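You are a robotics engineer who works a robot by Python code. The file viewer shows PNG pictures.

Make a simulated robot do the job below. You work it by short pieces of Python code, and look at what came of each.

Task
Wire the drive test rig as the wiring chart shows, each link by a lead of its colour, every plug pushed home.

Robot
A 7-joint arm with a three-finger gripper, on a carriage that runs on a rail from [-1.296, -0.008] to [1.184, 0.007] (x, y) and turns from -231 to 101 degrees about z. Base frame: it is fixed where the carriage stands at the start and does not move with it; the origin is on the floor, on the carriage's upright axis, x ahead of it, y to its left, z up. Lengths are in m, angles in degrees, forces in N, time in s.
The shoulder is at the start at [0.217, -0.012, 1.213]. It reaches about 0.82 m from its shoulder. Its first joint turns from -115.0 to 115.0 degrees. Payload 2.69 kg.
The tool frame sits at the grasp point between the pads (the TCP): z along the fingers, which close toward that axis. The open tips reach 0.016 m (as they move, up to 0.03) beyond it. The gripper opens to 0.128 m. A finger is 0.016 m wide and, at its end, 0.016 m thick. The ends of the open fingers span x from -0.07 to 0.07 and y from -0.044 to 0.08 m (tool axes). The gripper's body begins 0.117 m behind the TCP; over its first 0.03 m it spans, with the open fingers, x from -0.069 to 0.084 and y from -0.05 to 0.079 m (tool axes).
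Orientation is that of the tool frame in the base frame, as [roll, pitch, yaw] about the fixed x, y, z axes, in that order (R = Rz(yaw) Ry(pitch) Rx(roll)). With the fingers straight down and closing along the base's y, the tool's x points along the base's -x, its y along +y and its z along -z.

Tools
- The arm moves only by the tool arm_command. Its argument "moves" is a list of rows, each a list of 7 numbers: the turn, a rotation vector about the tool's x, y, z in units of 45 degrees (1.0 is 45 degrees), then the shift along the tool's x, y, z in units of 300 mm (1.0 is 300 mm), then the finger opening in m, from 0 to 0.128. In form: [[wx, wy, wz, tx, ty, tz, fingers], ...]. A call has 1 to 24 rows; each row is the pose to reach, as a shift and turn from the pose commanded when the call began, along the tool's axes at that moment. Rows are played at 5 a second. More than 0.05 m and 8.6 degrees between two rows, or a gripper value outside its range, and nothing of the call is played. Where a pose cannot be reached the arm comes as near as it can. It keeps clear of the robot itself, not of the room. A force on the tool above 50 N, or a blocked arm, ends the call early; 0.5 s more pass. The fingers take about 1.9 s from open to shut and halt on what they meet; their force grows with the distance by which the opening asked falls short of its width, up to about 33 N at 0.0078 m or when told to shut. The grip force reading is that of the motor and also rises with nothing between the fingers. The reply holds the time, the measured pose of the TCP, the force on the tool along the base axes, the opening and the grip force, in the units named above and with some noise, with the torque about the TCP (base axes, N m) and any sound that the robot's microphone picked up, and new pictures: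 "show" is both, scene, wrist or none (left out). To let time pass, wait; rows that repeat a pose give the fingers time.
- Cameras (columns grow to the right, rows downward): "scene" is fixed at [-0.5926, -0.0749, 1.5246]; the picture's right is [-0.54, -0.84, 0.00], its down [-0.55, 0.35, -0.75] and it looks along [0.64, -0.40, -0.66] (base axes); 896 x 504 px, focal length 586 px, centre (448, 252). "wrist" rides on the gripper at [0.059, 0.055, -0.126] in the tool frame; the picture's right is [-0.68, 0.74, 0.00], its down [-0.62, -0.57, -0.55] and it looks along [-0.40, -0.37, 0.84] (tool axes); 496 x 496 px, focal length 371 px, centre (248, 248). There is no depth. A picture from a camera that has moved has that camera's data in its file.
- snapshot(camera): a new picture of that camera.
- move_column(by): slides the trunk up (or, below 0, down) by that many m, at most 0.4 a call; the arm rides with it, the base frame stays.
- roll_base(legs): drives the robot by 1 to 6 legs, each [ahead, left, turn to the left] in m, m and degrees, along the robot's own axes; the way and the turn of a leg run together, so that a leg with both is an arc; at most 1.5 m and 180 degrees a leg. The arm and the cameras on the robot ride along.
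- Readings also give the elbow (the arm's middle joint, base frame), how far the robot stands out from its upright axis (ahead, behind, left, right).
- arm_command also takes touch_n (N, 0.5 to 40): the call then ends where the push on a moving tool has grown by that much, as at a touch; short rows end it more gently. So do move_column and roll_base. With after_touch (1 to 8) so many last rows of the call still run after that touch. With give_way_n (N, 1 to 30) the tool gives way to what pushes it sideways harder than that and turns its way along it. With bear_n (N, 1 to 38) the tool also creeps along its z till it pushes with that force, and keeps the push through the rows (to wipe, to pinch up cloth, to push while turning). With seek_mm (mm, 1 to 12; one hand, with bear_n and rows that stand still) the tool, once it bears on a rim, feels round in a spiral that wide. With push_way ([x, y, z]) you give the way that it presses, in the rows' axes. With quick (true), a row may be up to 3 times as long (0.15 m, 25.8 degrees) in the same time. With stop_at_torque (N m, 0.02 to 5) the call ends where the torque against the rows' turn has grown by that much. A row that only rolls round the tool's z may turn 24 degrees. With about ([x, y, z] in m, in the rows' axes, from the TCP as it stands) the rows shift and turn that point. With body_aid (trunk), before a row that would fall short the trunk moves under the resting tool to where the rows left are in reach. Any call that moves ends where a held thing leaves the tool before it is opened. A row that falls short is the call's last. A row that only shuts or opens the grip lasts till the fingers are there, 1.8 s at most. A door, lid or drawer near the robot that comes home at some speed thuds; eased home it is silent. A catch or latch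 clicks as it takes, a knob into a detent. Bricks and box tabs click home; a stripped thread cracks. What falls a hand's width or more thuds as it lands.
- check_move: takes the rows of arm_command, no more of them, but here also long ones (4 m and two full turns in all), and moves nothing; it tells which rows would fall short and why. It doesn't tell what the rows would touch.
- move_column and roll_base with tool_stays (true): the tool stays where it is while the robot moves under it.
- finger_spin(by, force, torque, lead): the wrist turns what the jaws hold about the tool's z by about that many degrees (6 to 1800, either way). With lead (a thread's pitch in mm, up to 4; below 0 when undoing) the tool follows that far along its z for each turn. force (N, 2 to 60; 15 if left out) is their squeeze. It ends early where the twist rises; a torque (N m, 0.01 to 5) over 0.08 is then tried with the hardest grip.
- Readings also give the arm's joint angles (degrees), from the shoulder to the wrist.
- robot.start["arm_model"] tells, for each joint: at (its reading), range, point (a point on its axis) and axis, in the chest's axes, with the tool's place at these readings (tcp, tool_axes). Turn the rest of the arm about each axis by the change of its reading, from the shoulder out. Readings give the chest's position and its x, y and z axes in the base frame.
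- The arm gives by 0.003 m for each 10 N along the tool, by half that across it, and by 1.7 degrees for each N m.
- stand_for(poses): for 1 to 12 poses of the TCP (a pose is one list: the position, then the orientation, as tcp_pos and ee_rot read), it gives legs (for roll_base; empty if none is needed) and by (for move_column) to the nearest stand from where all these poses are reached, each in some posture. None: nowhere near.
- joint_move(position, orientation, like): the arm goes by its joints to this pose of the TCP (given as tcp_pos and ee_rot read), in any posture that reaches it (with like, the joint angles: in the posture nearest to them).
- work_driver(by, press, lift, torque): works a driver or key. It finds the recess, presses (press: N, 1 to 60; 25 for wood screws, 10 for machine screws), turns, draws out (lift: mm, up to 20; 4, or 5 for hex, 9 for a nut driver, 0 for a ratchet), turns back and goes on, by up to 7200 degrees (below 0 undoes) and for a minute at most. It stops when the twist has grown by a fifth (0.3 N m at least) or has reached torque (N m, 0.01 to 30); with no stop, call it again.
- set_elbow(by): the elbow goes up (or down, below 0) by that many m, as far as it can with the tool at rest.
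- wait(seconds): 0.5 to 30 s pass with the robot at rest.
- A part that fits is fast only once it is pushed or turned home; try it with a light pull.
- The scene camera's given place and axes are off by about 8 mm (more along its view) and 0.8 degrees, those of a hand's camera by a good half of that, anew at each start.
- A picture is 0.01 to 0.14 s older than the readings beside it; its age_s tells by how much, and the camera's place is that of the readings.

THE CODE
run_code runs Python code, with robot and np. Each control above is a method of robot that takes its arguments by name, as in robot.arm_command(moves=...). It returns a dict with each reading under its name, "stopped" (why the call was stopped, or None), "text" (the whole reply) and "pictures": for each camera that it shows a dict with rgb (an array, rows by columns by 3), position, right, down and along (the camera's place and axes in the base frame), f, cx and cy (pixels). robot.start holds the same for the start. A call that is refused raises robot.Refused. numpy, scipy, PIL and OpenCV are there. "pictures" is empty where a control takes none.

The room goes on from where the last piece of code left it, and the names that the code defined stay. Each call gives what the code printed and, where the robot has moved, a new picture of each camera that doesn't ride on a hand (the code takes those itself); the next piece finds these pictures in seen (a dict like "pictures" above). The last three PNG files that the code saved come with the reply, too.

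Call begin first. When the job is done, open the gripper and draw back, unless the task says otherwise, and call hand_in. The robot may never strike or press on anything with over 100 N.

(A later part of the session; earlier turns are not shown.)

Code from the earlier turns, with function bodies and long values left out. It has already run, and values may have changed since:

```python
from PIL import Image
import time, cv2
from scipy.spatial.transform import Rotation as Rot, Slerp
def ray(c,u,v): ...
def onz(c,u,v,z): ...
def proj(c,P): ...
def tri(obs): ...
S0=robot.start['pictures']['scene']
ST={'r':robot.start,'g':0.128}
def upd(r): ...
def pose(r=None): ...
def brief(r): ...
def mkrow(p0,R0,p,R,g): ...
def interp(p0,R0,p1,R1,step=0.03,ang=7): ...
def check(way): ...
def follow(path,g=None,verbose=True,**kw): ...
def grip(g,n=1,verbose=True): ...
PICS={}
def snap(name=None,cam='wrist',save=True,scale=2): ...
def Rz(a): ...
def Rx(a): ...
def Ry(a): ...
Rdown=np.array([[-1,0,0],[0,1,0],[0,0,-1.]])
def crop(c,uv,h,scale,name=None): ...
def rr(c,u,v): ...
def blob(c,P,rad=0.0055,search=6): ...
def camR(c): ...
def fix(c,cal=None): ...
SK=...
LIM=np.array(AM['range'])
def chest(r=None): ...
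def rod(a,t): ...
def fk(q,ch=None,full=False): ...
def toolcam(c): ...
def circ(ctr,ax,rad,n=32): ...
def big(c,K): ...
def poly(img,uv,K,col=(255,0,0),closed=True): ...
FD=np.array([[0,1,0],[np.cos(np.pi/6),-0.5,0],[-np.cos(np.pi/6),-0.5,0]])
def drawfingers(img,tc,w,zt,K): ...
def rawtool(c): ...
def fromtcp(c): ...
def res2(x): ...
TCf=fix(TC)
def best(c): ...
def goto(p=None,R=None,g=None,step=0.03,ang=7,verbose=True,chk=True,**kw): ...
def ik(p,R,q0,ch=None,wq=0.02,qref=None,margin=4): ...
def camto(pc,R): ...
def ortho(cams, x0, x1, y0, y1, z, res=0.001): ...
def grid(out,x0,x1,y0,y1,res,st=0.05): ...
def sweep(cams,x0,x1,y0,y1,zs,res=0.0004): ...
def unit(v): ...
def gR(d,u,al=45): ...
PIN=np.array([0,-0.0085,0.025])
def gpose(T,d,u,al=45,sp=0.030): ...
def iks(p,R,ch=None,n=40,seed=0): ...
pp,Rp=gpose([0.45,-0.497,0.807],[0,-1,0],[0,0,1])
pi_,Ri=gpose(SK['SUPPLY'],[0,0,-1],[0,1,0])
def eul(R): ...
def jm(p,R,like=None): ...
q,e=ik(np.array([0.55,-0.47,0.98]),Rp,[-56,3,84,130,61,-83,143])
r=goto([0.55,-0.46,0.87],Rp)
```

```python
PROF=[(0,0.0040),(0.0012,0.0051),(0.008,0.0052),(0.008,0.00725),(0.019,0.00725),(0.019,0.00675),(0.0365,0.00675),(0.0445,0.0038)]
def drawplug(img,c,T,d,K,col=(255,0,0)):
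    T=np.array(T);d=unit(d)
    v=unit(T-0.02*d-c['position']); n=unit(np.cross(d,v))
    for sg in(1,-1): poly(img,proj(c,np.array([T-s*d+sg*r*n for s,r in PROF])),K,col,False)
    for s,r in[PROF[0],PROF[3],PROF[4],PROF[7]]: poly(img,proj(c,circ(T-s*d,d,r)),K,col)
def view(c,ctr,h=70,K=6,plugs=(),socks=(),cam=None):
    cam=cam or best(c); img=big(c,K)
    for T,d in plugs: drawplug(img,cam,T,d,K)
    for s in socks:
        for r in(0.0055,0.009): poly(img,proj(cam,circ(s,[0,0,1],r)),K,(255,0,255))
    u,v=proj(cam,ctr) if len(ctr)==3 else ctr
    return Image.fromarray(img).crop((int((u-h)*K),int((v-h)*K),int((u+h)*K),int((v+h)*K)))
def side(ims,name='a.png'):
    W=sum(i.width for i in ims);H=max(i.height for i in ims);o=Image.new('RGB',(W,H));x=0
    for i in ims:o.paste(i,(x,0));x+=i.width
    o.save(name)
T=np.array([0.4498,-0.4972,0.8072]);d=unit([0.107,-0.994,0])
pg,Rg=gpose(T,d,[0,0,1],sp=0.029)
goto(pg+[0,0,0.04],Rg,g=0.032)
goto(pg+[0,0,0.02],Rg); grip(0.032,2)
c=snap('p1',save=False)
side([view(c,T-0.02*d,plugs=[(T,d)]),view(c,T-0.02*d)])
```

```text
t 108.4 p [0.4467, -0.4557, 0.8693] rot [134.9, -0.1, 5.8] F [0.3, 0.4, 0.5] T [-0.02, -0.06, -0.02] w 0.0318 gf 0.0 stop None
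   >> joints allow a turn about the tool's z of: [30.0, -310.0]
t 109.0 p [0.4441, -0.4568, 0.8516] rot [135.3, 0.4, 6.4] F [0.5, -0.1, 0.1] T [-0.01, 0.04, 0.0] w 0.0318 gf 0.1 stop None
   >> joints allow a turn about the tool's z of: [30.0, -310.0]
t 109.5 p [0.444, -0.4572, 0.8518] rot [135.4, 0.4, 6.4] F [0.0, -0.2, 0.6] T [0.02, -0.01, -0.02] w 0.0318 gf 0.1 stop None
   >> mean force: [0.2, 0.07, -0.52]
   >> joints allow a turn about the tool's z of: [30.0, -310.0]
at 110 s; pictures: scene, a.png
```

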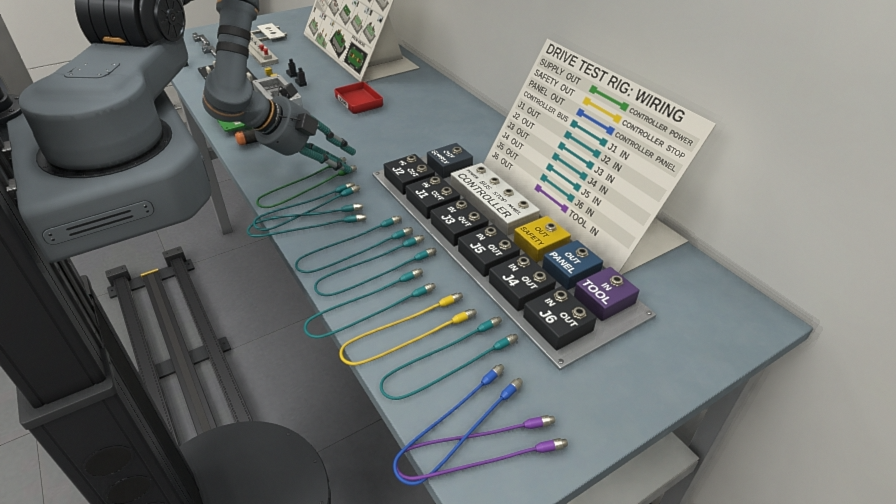

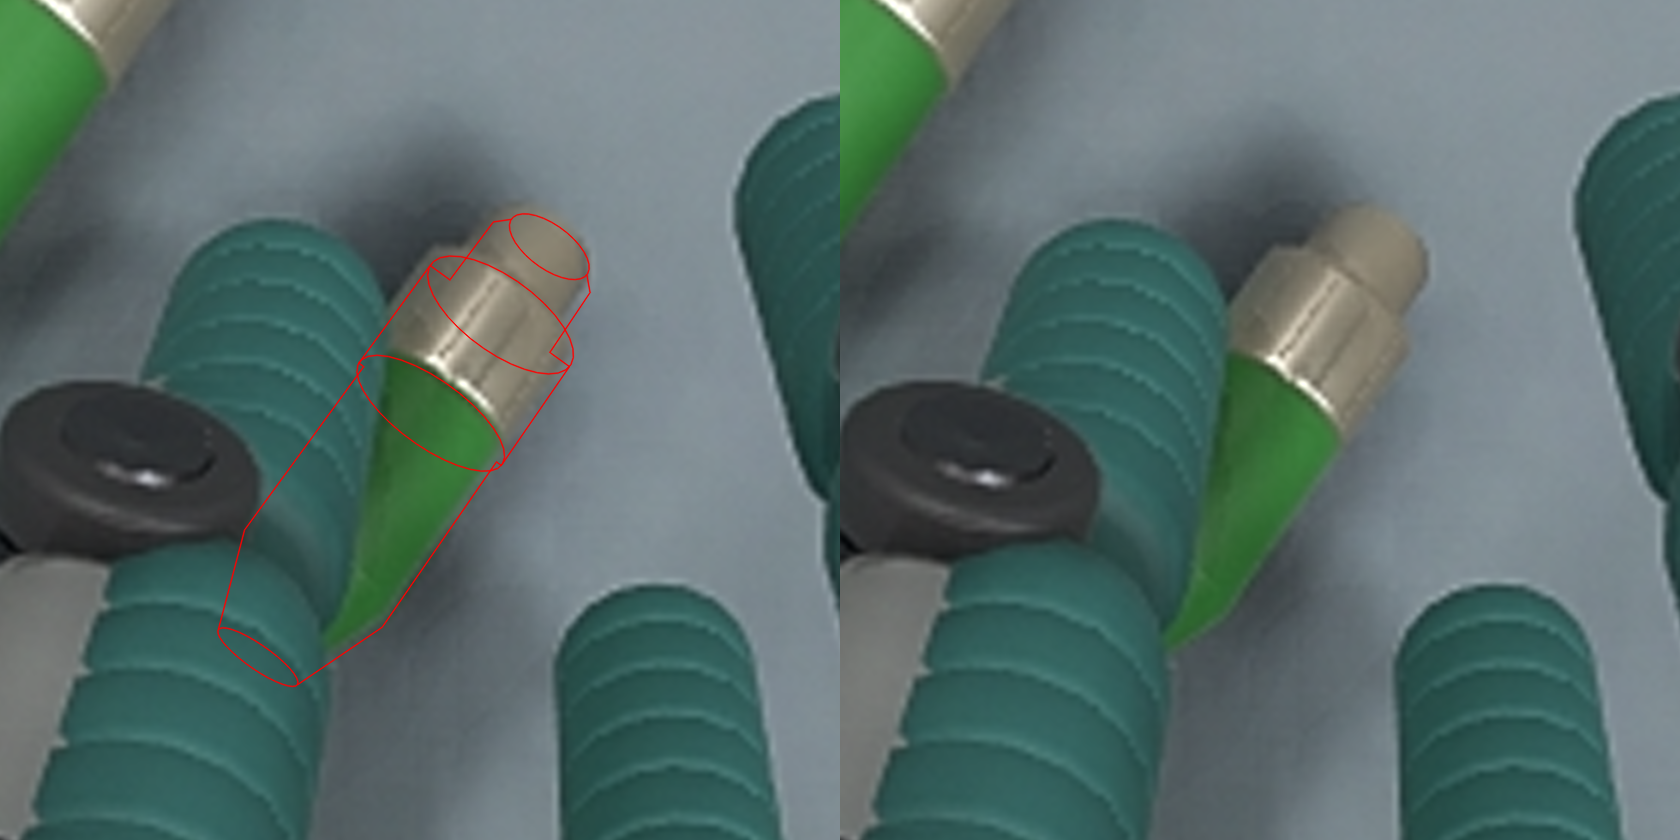

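```python
def upd(r,target=None):
    if 'tcp_pos' in r:
        ST['r']=r; pm,Rm=pose(r)
        if target is None or r.get('stopped') or np.linalg.norm(pm-target[0])>0.006 or np.degrees(Rot.from_matrix(target[1].T@Rm).magnitude())>2:
            ST['cmd']=(pm,Rm)
        else:
            F=np.array(r.get('mean force',r['force'])); k=0.35 if np.linalg.norm(F)<3 else 0.0
            p,R=target
            ST['cmd']=(p+k*(pm-p),R@Rot.from_rotvec(k*Rot.from_matrix(R.T@Rm).as_rotvec()).as_matrix())
    return r
ST['cmd']=pose()
def cmd(): return ST['cmd'][0].copy(),ST['cmd'][1].copy()
def brief(r):
    print('t',r.get('time_s'),'p',r.get('tcp_pos'),'rot',r.get('ee_rot'),'F',r.get('mean force',r.get('force')),'T',r.get('torque'),'w',r.get('gripper_width'),'gf',r.get('gripper_force'))
    known=('time_s','tcp_pos','ee_rot','force','torque','gripper_width','gripper_force','joint angles','elbow','trunk travel','robot x','stands out','chest','mean force','joints allow')
    for l in r['text'].split('\n'):
        if not l.startswith(known): print('   >>',l[:260])
def follow(path,g=None,verbose=True,**kw):
    if g is not None: ST['g']=g
    r=None
    for i in range(0,len(path),24):
        p0,R0=cmd(); part=path[i:i+24]
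        rows=[mkrow(p0,R0,p,R,ST['g']) for p,R in part]
        r=upd(robot.arm_command(moves=rows,**kw),part[-1])
        if r['stopped']: break
        pe=np.linalg.norm(pose()[0]-part[-1][0])
        if pe>0.015: brief(r); raise RuntimeError('FELL SHORT %.3f'%pe)
    if verbose or r['stopped']: brief(r)
    if r['stopped'] and 'touch_n' not in kw: raise RuntimeError(r['stopped'])
    return r
def goto(p=None,R=None,g=None,step=0.03,ang=7,verbose=True,chk=True,**kw):
    p0,R0=cmd()
    p=p0 if p is None else np.array(p,float); R=R0 if R is None else R
    if chk and (np.linalg.norm(p-p0)>0.02 or np.degrees(Rot.from_matrix(R0.T@R).magnitude())>4):
        t=check([(p,R)])
        if not t.startswith('every row'): raise RuntimeError(t)
    return follow(interp(p0,R0,p,R,step,ang),g,verbose,**kw)
def grip(g,n=2,verbose=True):
    ST['g']=g
    r=upd(robot.arm_command(moves=[[0,0,0,0,0,0,g]]*n),cmd())
    if verbose: brief(r)
    return r
def wait(s=0.6,verbose=True):
    r=upd(robot.wait(seconds=s),cmd())
    if verbose: brief(r)
    return r
r=goto(pg+[0,0,0.004],Rg,step=0.005,touch_n=3)
grip(0.0215)
r=goto(pg+[0,0,-0.003],Rg,step=0.002,touch_n=2.5)
c1=snap('p2',save=False)
grip(0.015,3)
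c2=snap('p3',save=False)
grip(0.010,3)
c3=snap('p4',save=False)
side([view(c,T-0.02*d,h=50,K=5,plugs=[(T,d)]) for c in (c1,c2,c3)])
```

```text
t 110.7 p [0.4452, -0.4564, 0.8367] rot [134.9, 0.0, 6.4] F [0.6, 0.5, -0.1] T [-0.02, 0.02, -0.01] w 0.0318 gf 0.0
t 111.5 p [0.4465, -0.4559, 0.8348] rot [134.9, 0.0, 6.4] F [0.05, -0.02, 0.12] T [-0.02, -0.01, -0.01] w 0.0217 gf 0.0
t 112.7 p [0.4457, -0.4578, 0.8325] rot [134.9, 0.0, 6.4] F [0.6, 0.0, 0.4] T [0.02, 0.05, -0.02] w 0.0217 gf 0.0
   >> stopped in row 4: the force on the tool changed by as much as was asked; the commanded pose now lies on the row's line, as far along as the tool got
t 113.7 p [0.4457, -0.4578, 0.8324] rot [134.9, 0.0, 5.8] F [-0.25, 0.18, -0.22] T [0.0, 0.0, 0.0] w 0.0177 gf 9.4
t 119.3 p [0.4457, -0.4579, 0.8324] rot [134.9, 0.0, 5.8] F [-0.02, 0.02, -0.21] T [0.0, 0.04, -0.02] w 0.0166 gf 24.8
at 119 s; pictures: scene, a.png
```

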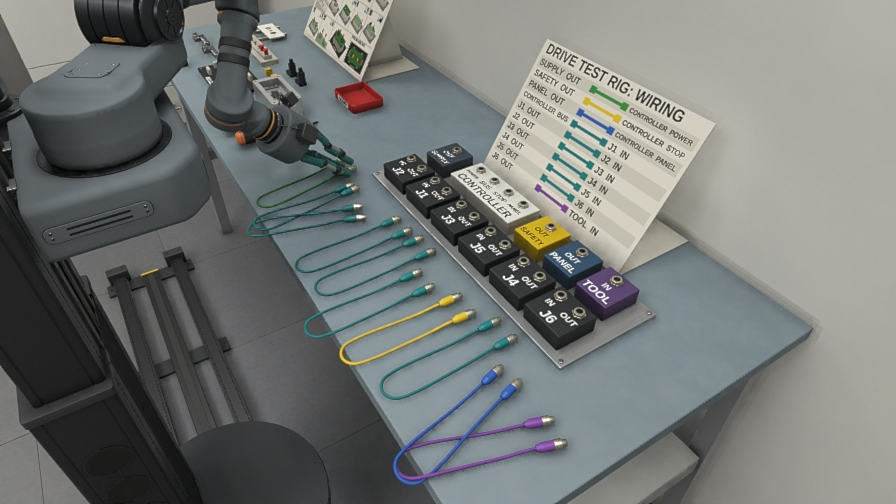

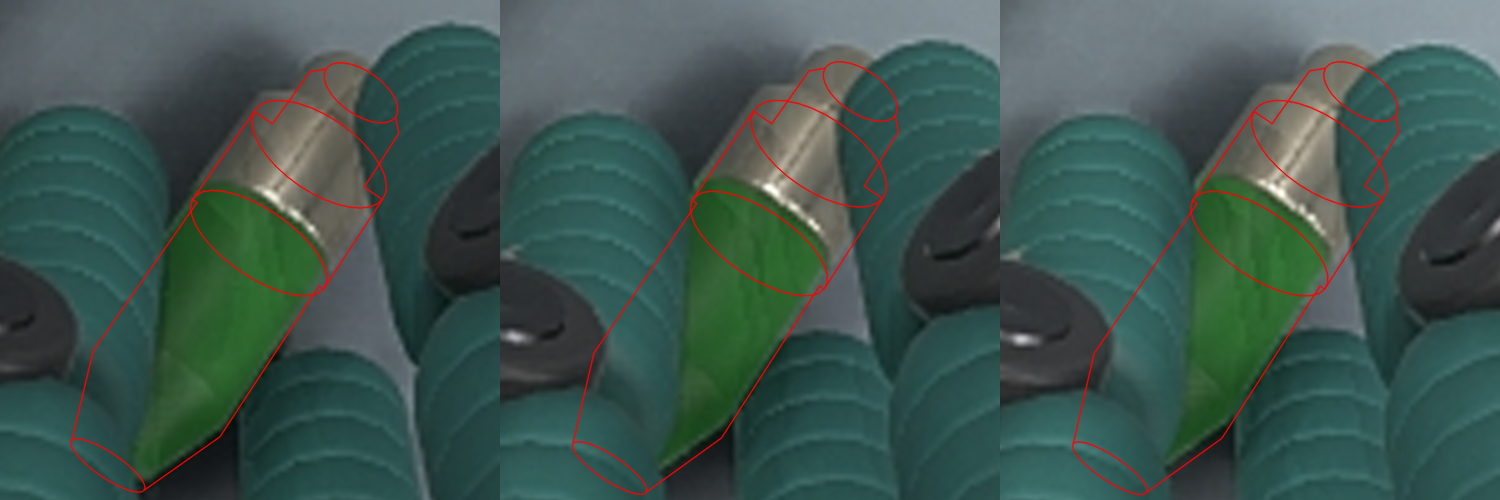

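```python
def sview(box,K=4,c=None):
    c=c or snap(None,'scene'); return Image.fromarray(c['rgb']).crop(box).resize(((box[2]-box[0])*K,(box[3]-box[1])*K),Image.LANCZOS)
p0,_=cmd()
goto(p0+[0,0,0.03],step=0.01)
c1=snap('p5',save=False); s1=sview((230,60,430,260))
goto(p0+[0,-0.02,0.10],step=0.015)
c2=snap('p6',save=False); s2=sview((230,60,430,260))
side([s1,s2],'b.png')
Tt=Rg.T@(T-pg);dt=Rg.T@d
side([view(c,Tt-0.02*dt,h=50,K=5,plugs=[(Tt,dt)],cam=TCf) for c in (c3,c1,c2)])
```

```text
t 122.7 p [0.4463, -0.4564, 0.8624] rot [134.9, 0.0, 5.8] F [0.1, -0.5, -0.5] T [0.01, 0.06, 0.0] w 0.0166 gf 25.1
t 124.5 p [0.4458, -0.4777, 0.9326] rot [135.1, 0.0, 5.9] F [-0.6, 0.7, 0.3] T [0.0, 0.0, 0.02] w 0.0166 gf 25.0
at 125 s; pictures: scene, b.png, a.png
```

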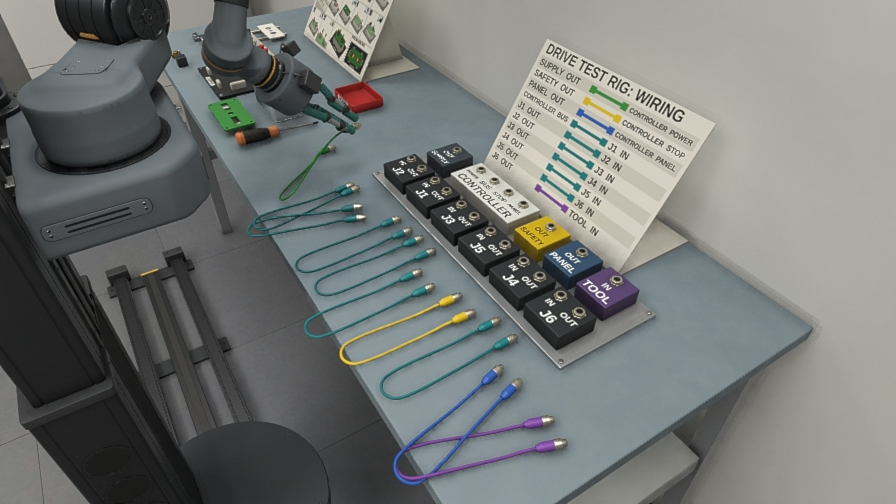

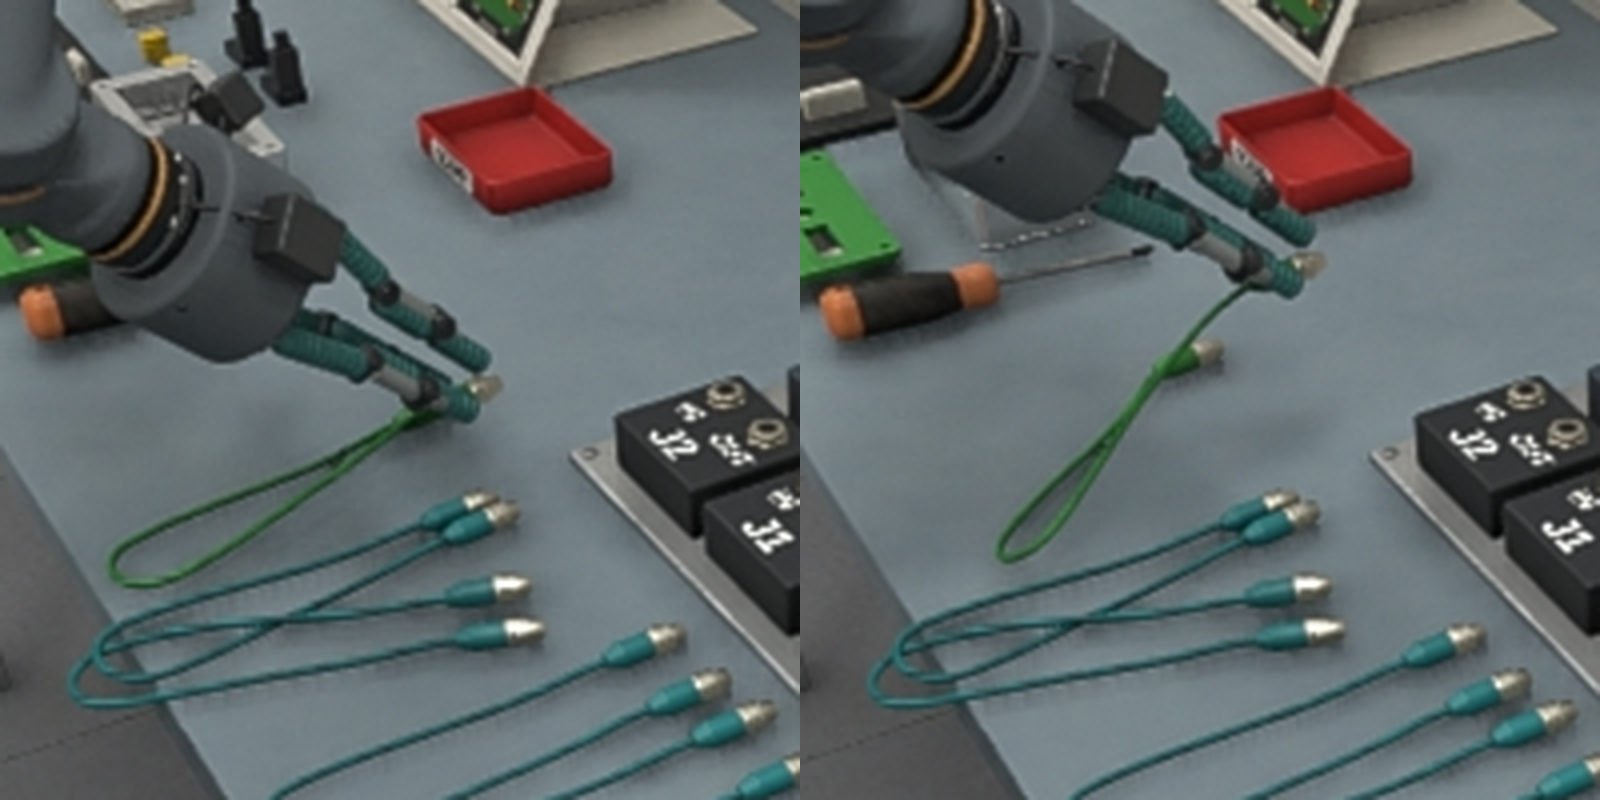

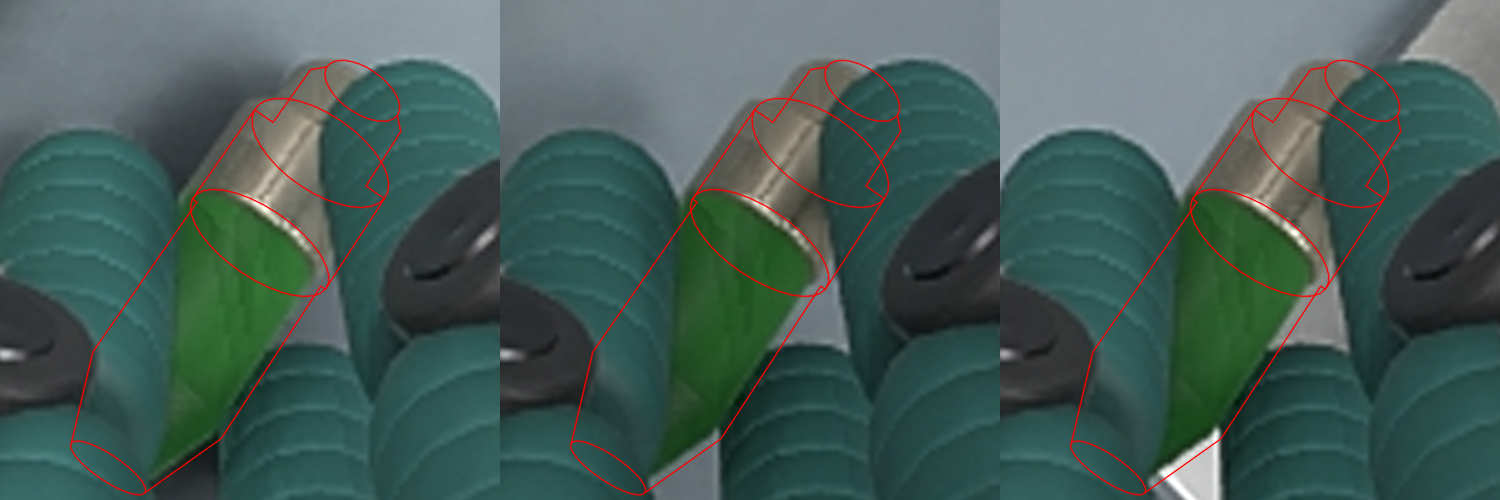

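```python
Image.fromarray(big(PICS['p6'],2)).save('a.png')
print(onz(S0,334,147,0.807),onz(S0,322,153,0.807),onz(S0,282,199,0.802),onz(S0,343,160,0.807))
```

```text
[ 0.5651 -0.4933  0.807 ] [ 0.5554 -0.4589  0.807 ] [ 0.4385 -0.3177  0.802 ] [ 0.5016 -0.4872  0.807 ]
at 125 s; pictures: a.png
```

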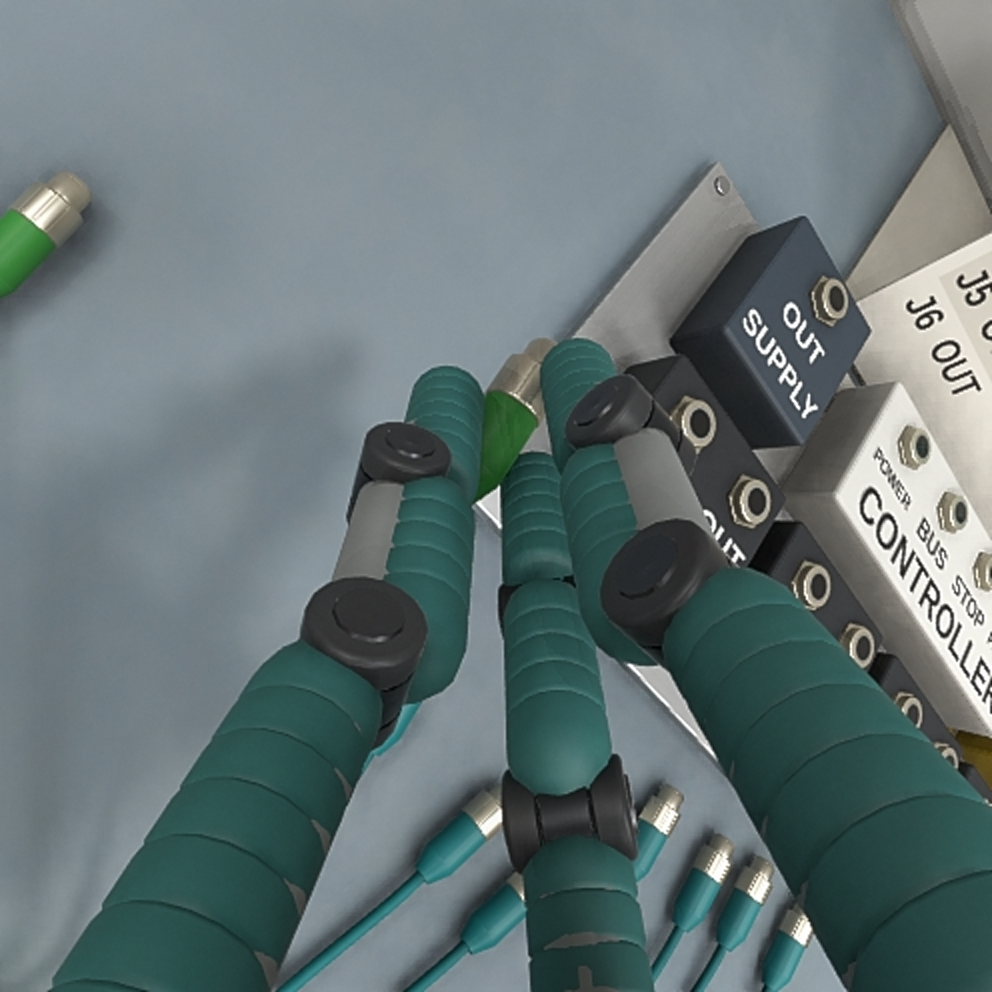

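```python
p0,R0=cmd()
ss=[]
for k,a in enumerate([-60,-120,-180]):
    goto(p0+[0,-0.015*(k+1),0],R0@Rz(a),ang=6); print(ST['r']['joint angles'])
    wait(0.5,False)
    ss.append(sview((250,40,450,240),3))
    c=snap('p7',save=False)
side(ss,'b.png')
Image.fromarray(big(c,2)).save('a.png')
```

```text
t 129.4 p [0.4455, -0.4913, 0.9323] rot [153.2, 37.9, 56.7] F [-0.1, -0.6, -0.4] T [0.0, -0.01, 0.03] w 0.0166 gf 25.6
[-55.2, 15.2, 62.6, 145.5, 49.0, -82.8, 70.3]
t 133.1 p [0.4452, -0.5089, 0.9321] rot [-153.5, 37.8, 135.3] F [0.3, -0.2, 0.1] T [0.02, 0.01, 0.03] w 0.0166 gf 25.0
[-47.9, 5.3, 61.4, 143.6, 49.7, -78.4, 8.3]
t 136.5 p [0.4467, -0.5226, 0.9338] rot [-134.7, -0.1, -174.3] F [-0.3, -0.7, 0.4] T [0.03, -0.01, -0.02] w 0.0166 gf 24.9
[-42.9, -1.3, 60.9, 141.4, 50.8, -75.1, -53.5]
at 137 s; pictures: scene, b.png, a.png
```

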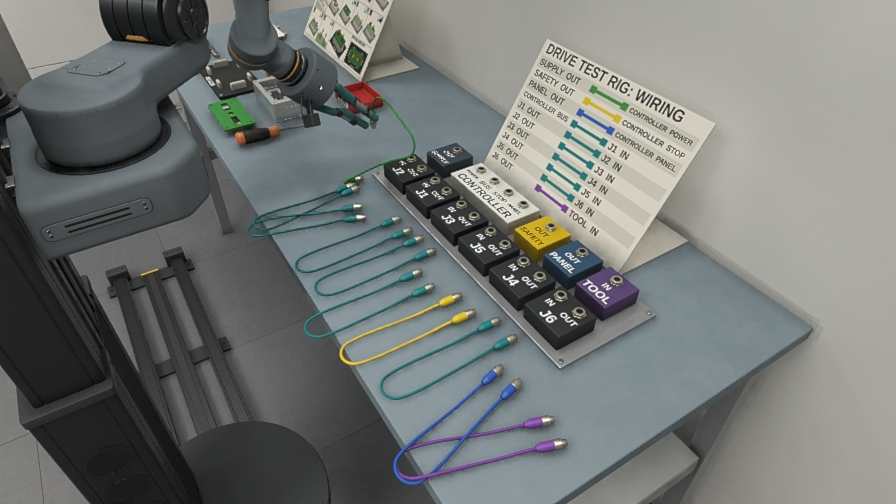

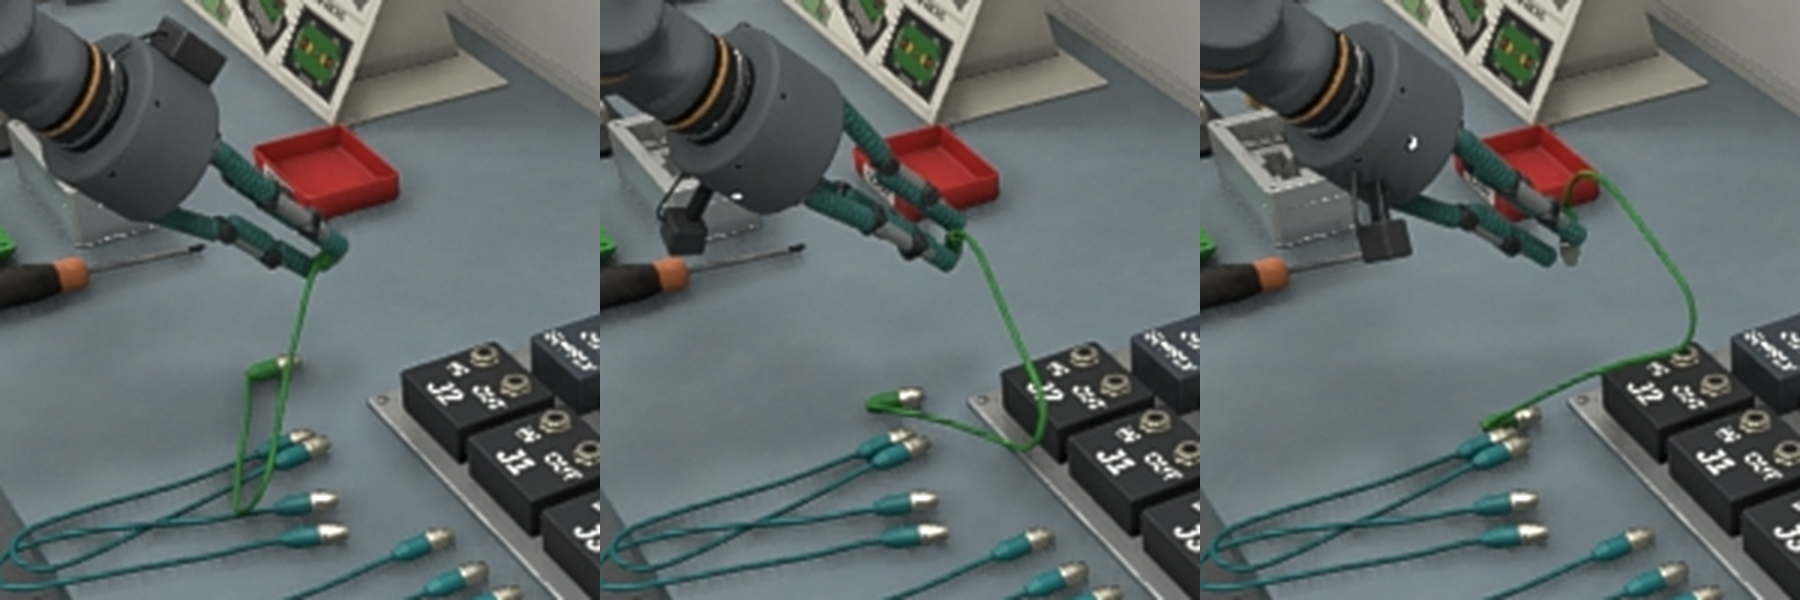

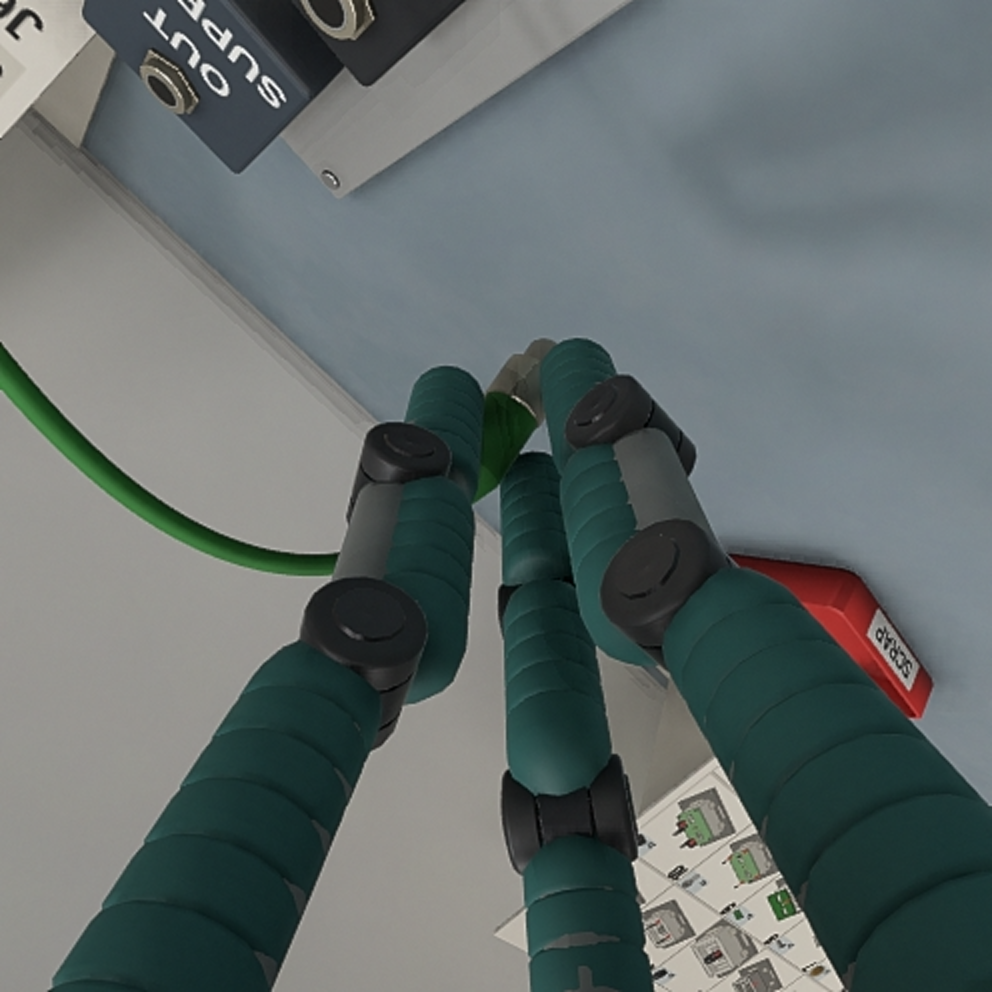

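```python
from scipy.optimize import minimize
def fingermask(w,grow=0.0008):
    m=np.zeros((496,496),np.uint8)
    for i,dv in enumerate(FD):
        ctr=dv*(w/2+0.008)
        zt=0.028 if w<0.06 else (0.016 if w>0.12 else 0.024)
        for z0,z1,rad,off in[(zt-0.001,zt-0.035,0.008,0),(zt-0.03,zt-0.042,0.0105,0.006),(zt-0.04,zt-0.085,0.0095,0.001)]:
            pts=np.vstack([proj(TCf,circ(ctr+dv*off+[0,0,z],[0,0,1],rad+grow)) for z in(z0,z1)])
            mm=np.zeros_like(m); cv2.fillConvexPoly(mm,cv2.convexHull(np.round(pts).astype(np.int32)),1)
            m|=mm<<i
    return m
def plugsamples(cam,T,d):
    T=np.array(T);d=unit(d);C=cam['position']
    v=unit(T-0.02*d-C); n=unit(np.cross(d,v)); b=np.cross(n,d)
    if b@v>0:b=-b      # b: side that faces the camera
    P=[];Tn=[];Wt=[]
    for sg in(1,-1):
        for s0,s1,r0,r1,k in[(0.002,0.007,0.0052,0.0052,4),(0.0085,0.0185,0.00725,0.00725,8),(0.0195,0.036,0.00675,0.00675,12),(0.037,0.044,0.00657,0.004,5)]:
            for t in np.linspace(0,1,k):
                P.append(T-(s0+(s1-s0)*t)*d+sg*n*(r0+(r1-r0)*t));Tn.append(-(s1-s0)*d+sg*n*(r1-r0));Wt.append(1)
    back=v@d>0
    for s,r,k,wt in[(0.019,0.0069 if back else 0.00725,12,1),(0.008,0.00725,10,0.6),(0.0005,0.0046,8,1),(0.0445,0.0038,5,0.5)]:
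        for a in np.linspace(-1.25,1.25,k):
            bb=b if not((s<0.001 and not back) or (s>0.04 and back)) else -b
            P.append(T-s*d+r*(np.cos(a)*bb+np.sin(a)*n));Tn.append(-np.sin(a)*bb+np.cos(a)*n);Wt.append(wt)
    P=np.array(P);Tn=np.array(Tn);Tn/=np.linalg.norm(Tn,axis=1)[:,None]
    uv=proj(cam,P);t2=proj(cam,P+Tn*1e-4)-uv;t2/=np.linalg.norm(t2,axis=1)[:,None]+1e-12
    return uv,np.stack([t2[:,1],-t2[:,0]],1),np.array(Wt)
def prep(c,sig):
    lab=cv2.cvtColor(np.ascontiguousarray(c['rgb']),cv2.COLOR_RGB2LAB).astype(np.float32)*np.array([0.6,1.5,1.5],np.float32)
    lab=cv2.GaussianBlur(lab,(0,0),sig)
    return np.concatenate([cv2.Sobel(lab,cv2.CV_32F,1,0)/8,cv2.Sobel(lab,cv2.CV_32F,0,1)/8],2)*sig
def samp(G,uv):
    H,W=G.shape[:2];u=np.clip(uv[:,0],0,W-1.001);v=np.clip(uv[:,1],0,H-1.001);i=u.astype(int);j=v.astype(int);a=(u-i)[:,None];b=(v-j)[:,None]
    return (G[j,i]*(1-a)+G[j,i+1]*a)*(1-b)+(G[j+1,i]*(1-a)+G[j+1,i+1]*a)*b
def escore(G,cam,T,d,mask=None):
    uv,n,wt=plugsamples(cam,T,d); g=samp(G,uv)
    gn=np.linalg.norm(g[:,:3]*n[:,:1]+g[:,3:]*n[:,1:],axis=1); gt=np.linalg.norm(g[:,:3]*n[:,1:]-g[:,3:]*n[:,:1],axis=1)
    s=np.sqrt(np.maximum(gn-0.7*gt,0)+1)-1
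    H,W=G.shape[:2]
    vis=((uv[:,0]>1)&(uv[:,1]>1)&(uv[:,0]<W-2)&(uv[:,1]<H-2)).astype(float)
    if mask is not None: vis=vis*(1-samp(mask,uv)[:,0])
    return np.sum(wt*(vis*s+(1-vis)*0.9))
def inhand(x,al=45,sp=0.029):
    a=np.radians(al); d=np.array([0,np.sin(a),np.cos(a)]);u=np.array([0,np.cos(a),-np.sin(a)]);ex=np.array([1.,0,0])
    Pp=PIN+1e-3*(x[0]*u+x[1]*d+x[2]*ex); dd=unit(d+np.tan(np.radians(x[3]))*u+np.tan(np.radians(x[4]))*ex)
    return Pp+sp*dd,dd
def fithand(cs,x0=(0,0,0,0,0),sd=(1.5,3,0.3,3,1.5),al=45,sp=0.029):
    x0=np.array(x0,float);sd=np.array(sd,float);x=x0.copy()
    mk=((fingermask(cs[0]['width'])&3)>0).astype(np.float32); mk=cv2.GaussianBlur(mk,(0,0),0.8)[...,None]
    for sig in(2.0,0.9):
        Gs=[prep(c,sig) for c in cs]
        def f(x):
            T,d=inhand(x,al,sp); return -np.mean([escore(G,TCf,T,d,mk) for G in Gs])+1.0*np.sum(((x-x0)/sd)**2)
        rng=np.random.default_rng(0)
        st=[x]+[x+rng.normal(size=5)*sd*(0.8 if sig>1 else 0.3) for _ in range(5)]
        sols=[minimize(f,s,method='Nelder-Mead',options=dict(initial_simplex=np.vstack([s,s+np.diag(sd*0.5)]),xatol=0.03,fatol=0.02)) for s in st]
        b=min(sols,key=lambda s:s.fun);x=b.x
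    return x,-b.fun
t0=time.time()
for n in['p4','p5','p6','p7']: print(n,fithand([PICS[n]]))
x,sc=fithand([PICS[n] for n in['p5','p6','p7']]);print(x,time.time()-t0)
Tt,dt=inhand(x)
side([view(PICS[n],Tt-0.02*dt,h=40,K=7,plugs=[(Tt,dt)],cam=TCf) for n in ['p5','p6','p7']])
```

```text
p4 (array([-1.8132,  0.0456,  0.1542, -0.5625,  0.6543]), np.float64(125.31406547728432))
p5 (array([-1.9662,  0.1103,  0.1611, -0.0232,  0.4353]), np.float64(126.47139611654661))
p6 (array([-1.9889,  0.1199,  0.1655, -0.031 ,  0.351 ]), np.float64(131.9570826971284))
p7 (array([-2.1275, -0.0058,  0.1825,  1.5966,  0.1675]), np.float64(119.56218031788016))
[-2.0453  0.1042  0.1416  0.3658  0.3561] 59.666752099990845
at 137 s; pictures: a.png
```

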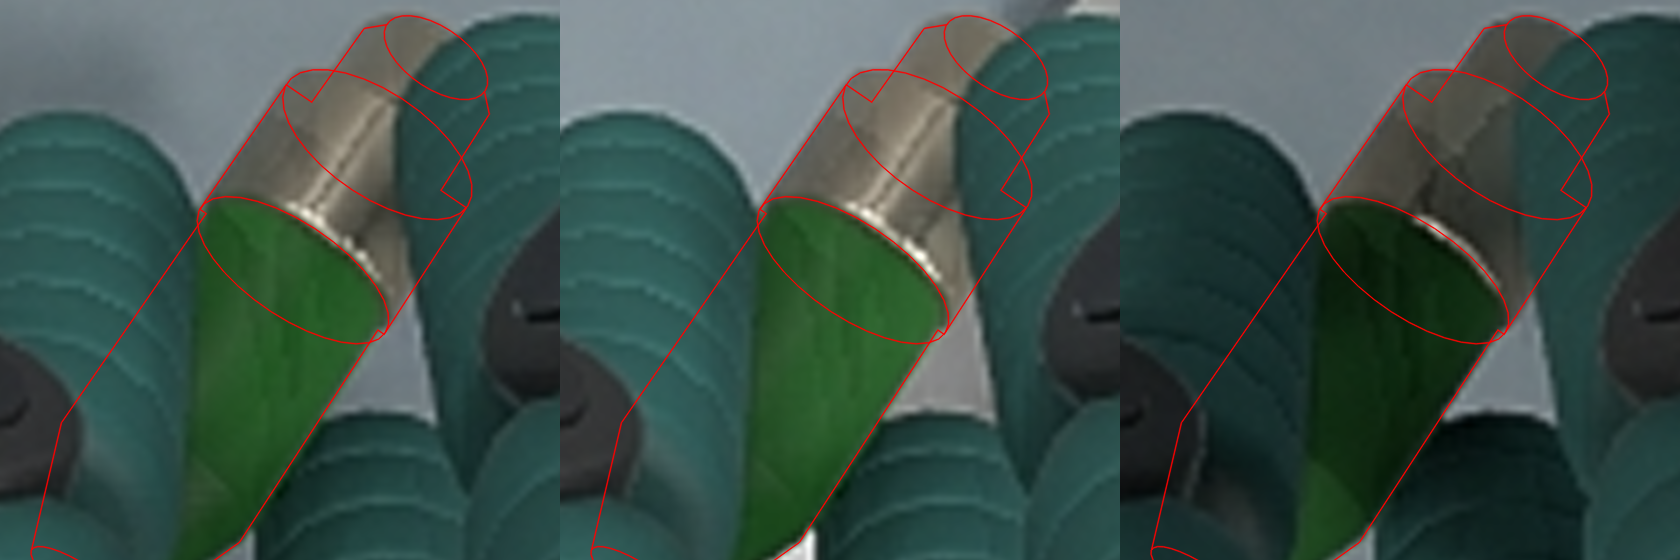

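```python
def ipose(tip,Tt,dt,lean=90,dw=(0,0,-1)):
    # lean: azimuth (deg) of the side that the hand leans to
    e=np.array([np.cos(np.radians(lean)),np.sin(np.radians(lean)),0]);dw=unit(dw);e=unit(e-dw*(e@dw))
    ut=unit(np.array([0,0,-1.])-dt*(-dt[2]))
    A=np.stack([dt,ut,np.cross(dt,ut)],1);B=np.stack([dw,e,np.cross(dw,e)],1)
    R=B@A.T; return np.array(tip)-R@Tt,R
ss=[]
for tip in[[0.46,-0.62,0.885],[0.43,-0.695,0.875],SK['SUPPLY']+[0,0,0.02]]:
    p,R=ipose(tip,Tt,dt,90); goto(p,R,step=0.012); wait(0.5,False)
    ss.append(sview((300,60,500,260),3))
side(ss,'b.png')
c=snap('p8');
```

```text
t 141.4 p [0.459, -0.5937, 0.9271] rot [-134.8, 0.6, 179.7] F [-0.3, -0.1, 0.1] T [0.0, -0.01, 0.0] w 0.0162 gf 25.3
t 144.1 p [0.4304, -0.6695, 0.9143] rot [-134.9, 0.5, 179.7] F [-0.8, 0.0, -0.2] T [-0.02, -0.03, -0.02] w 0.0165 gf 24.8
t 146.8 p [0.3419, -0.668, 0.9078] rot [-134.4, 0.4, 179.7] F [-0.4, -0.2, -0.2] T [-0.05, -0.06, 0.02] w 0.0168 gf 24.6
at 148 s; pictures: scene, b.png, p8.png
```

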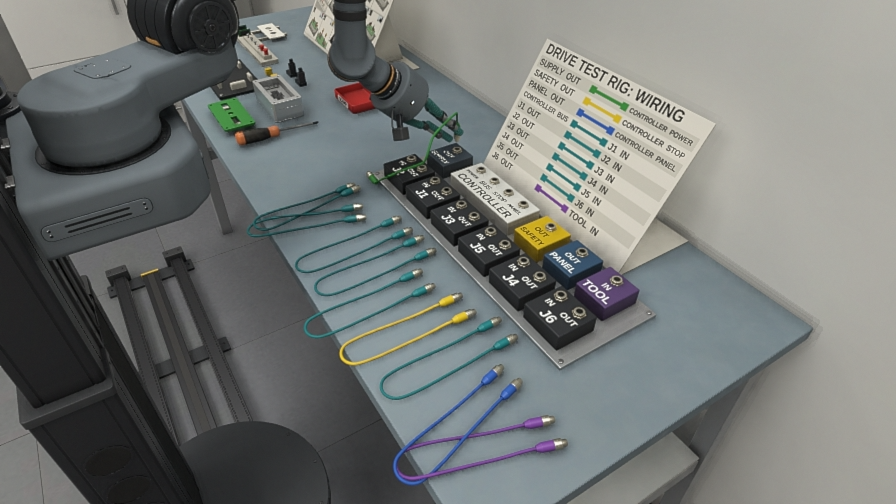

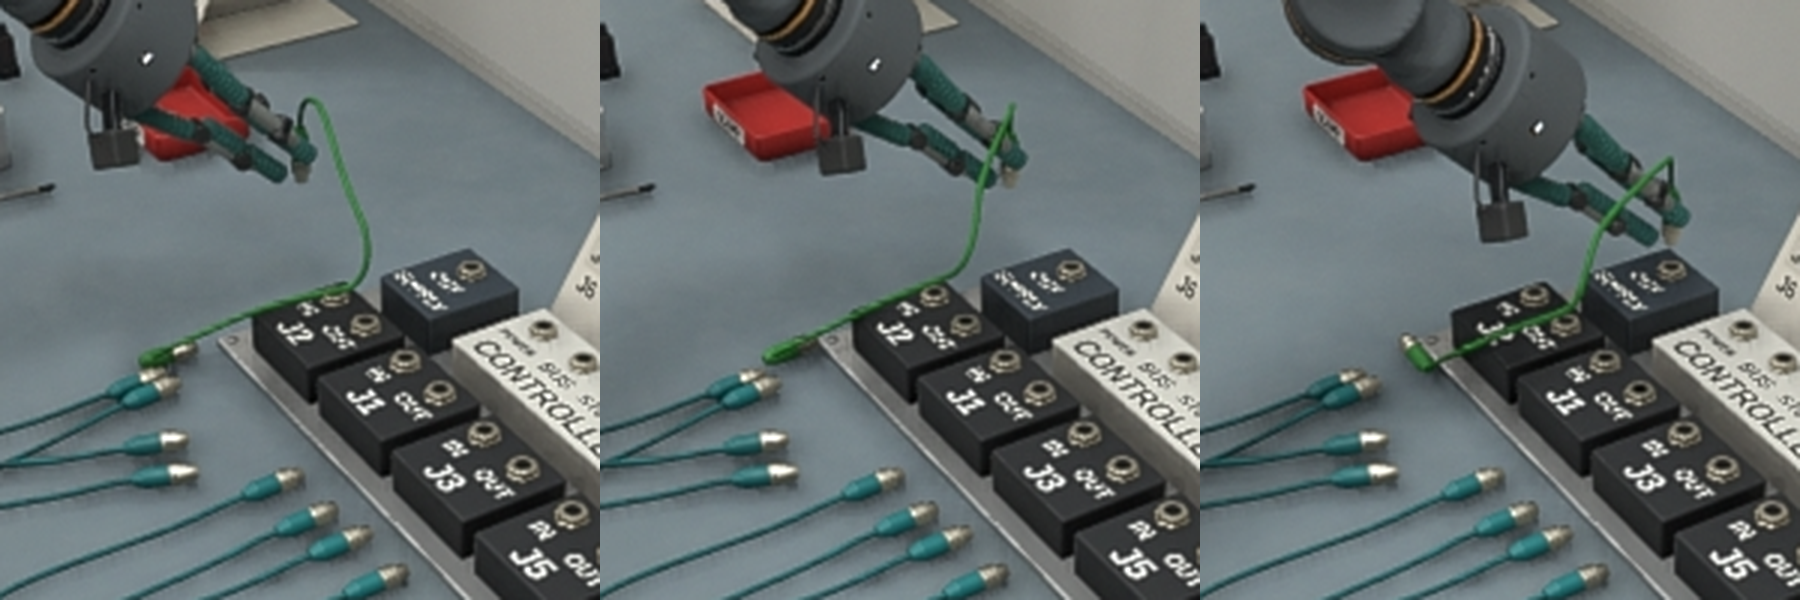

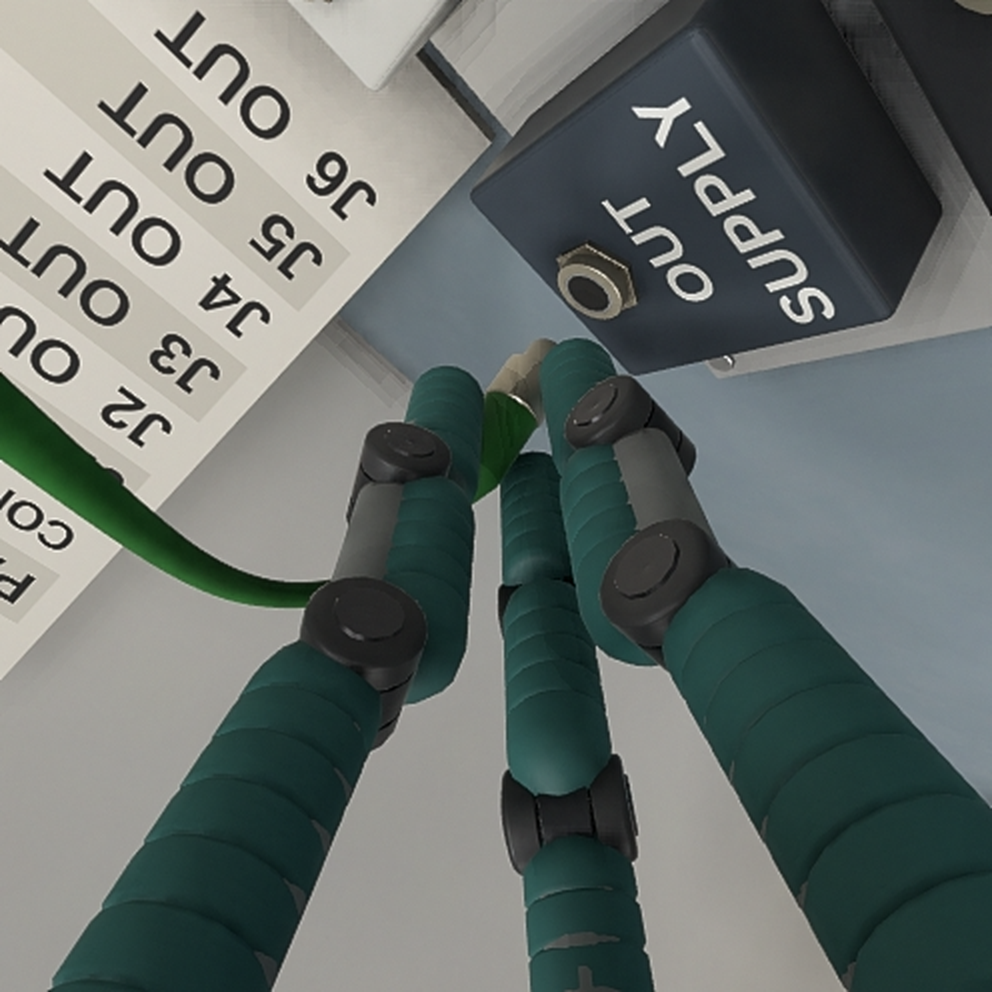

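```python
# regularise the socket grid
ks=list(SK); XY=np.array([SK[k] for k in ks]); ZS=float(np.median(XY[:,2]))
for k in ks: SK[k][2]=ZS
print(ZS)
def sockerr(k,c,Tt,dt):
    cam=best(c); b=blob(cam,SK[k],search=6)
    if b is None: return None
    P=onz(cam,b[0][0],b[0][1],ZS)
    # tool pose consistent with this camera
    Rw=camR(cam)@camR(TCf).T; pw=cam['position']-Rw@TCf['position']
    tip=pw+Rw@Tt
    return P-SK[k],tip-P,Rw@dt
print(sockerr('SUPPLY',PICS['p8'],Tt,dt))
p,R=ipose(SK['SUPPLY']+[0,0,0.006],Tt,dt,90); goto(p,R,step=0.005); wait(0.5)
c=snap('p9',save=False); print(sockerr('SUPPLY',c,Tt,dt)); print(fithand([c],x))
v1=view(c,Tt-0.005*dt,h=50,K=7,plugs=[(Tt,dt)],cam=TCf); v2=view(c,SK['SUPPLY'],h=50,K=7,socks=[SK['SUPPLY']])
side([v1,v2])
```

```text
0.8475206719635244
(array([ 0.0012, -0.0027,  0.    ]), array([-0.0006,  0.0025,  0.0204]), array([-0.0018, -0.0049, -1.    ]))
t 151.4 p [0.343, -0.6679, 0.8945] rot [-134.4, 0.3, 179.7] F [1.2, 0.1, 0.0] T [0.04, 0.01, -0.03] w 0.0168 gf 25.0
t 152.0 p [0.3425, -0.6681, 0.8946] rot [-134.4, 0.3, 179.7] F [-0.06, 0.26, -0.08] T [-0.05, -0.04, 0.02] w 0.0168 gf 24.5
None
(array([-2.3645,  0.0664,  0.1457,  1.3966, -0.0894]), np.float64(122.19317241822132))
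at 152 s; pictures: scene, a.png
```

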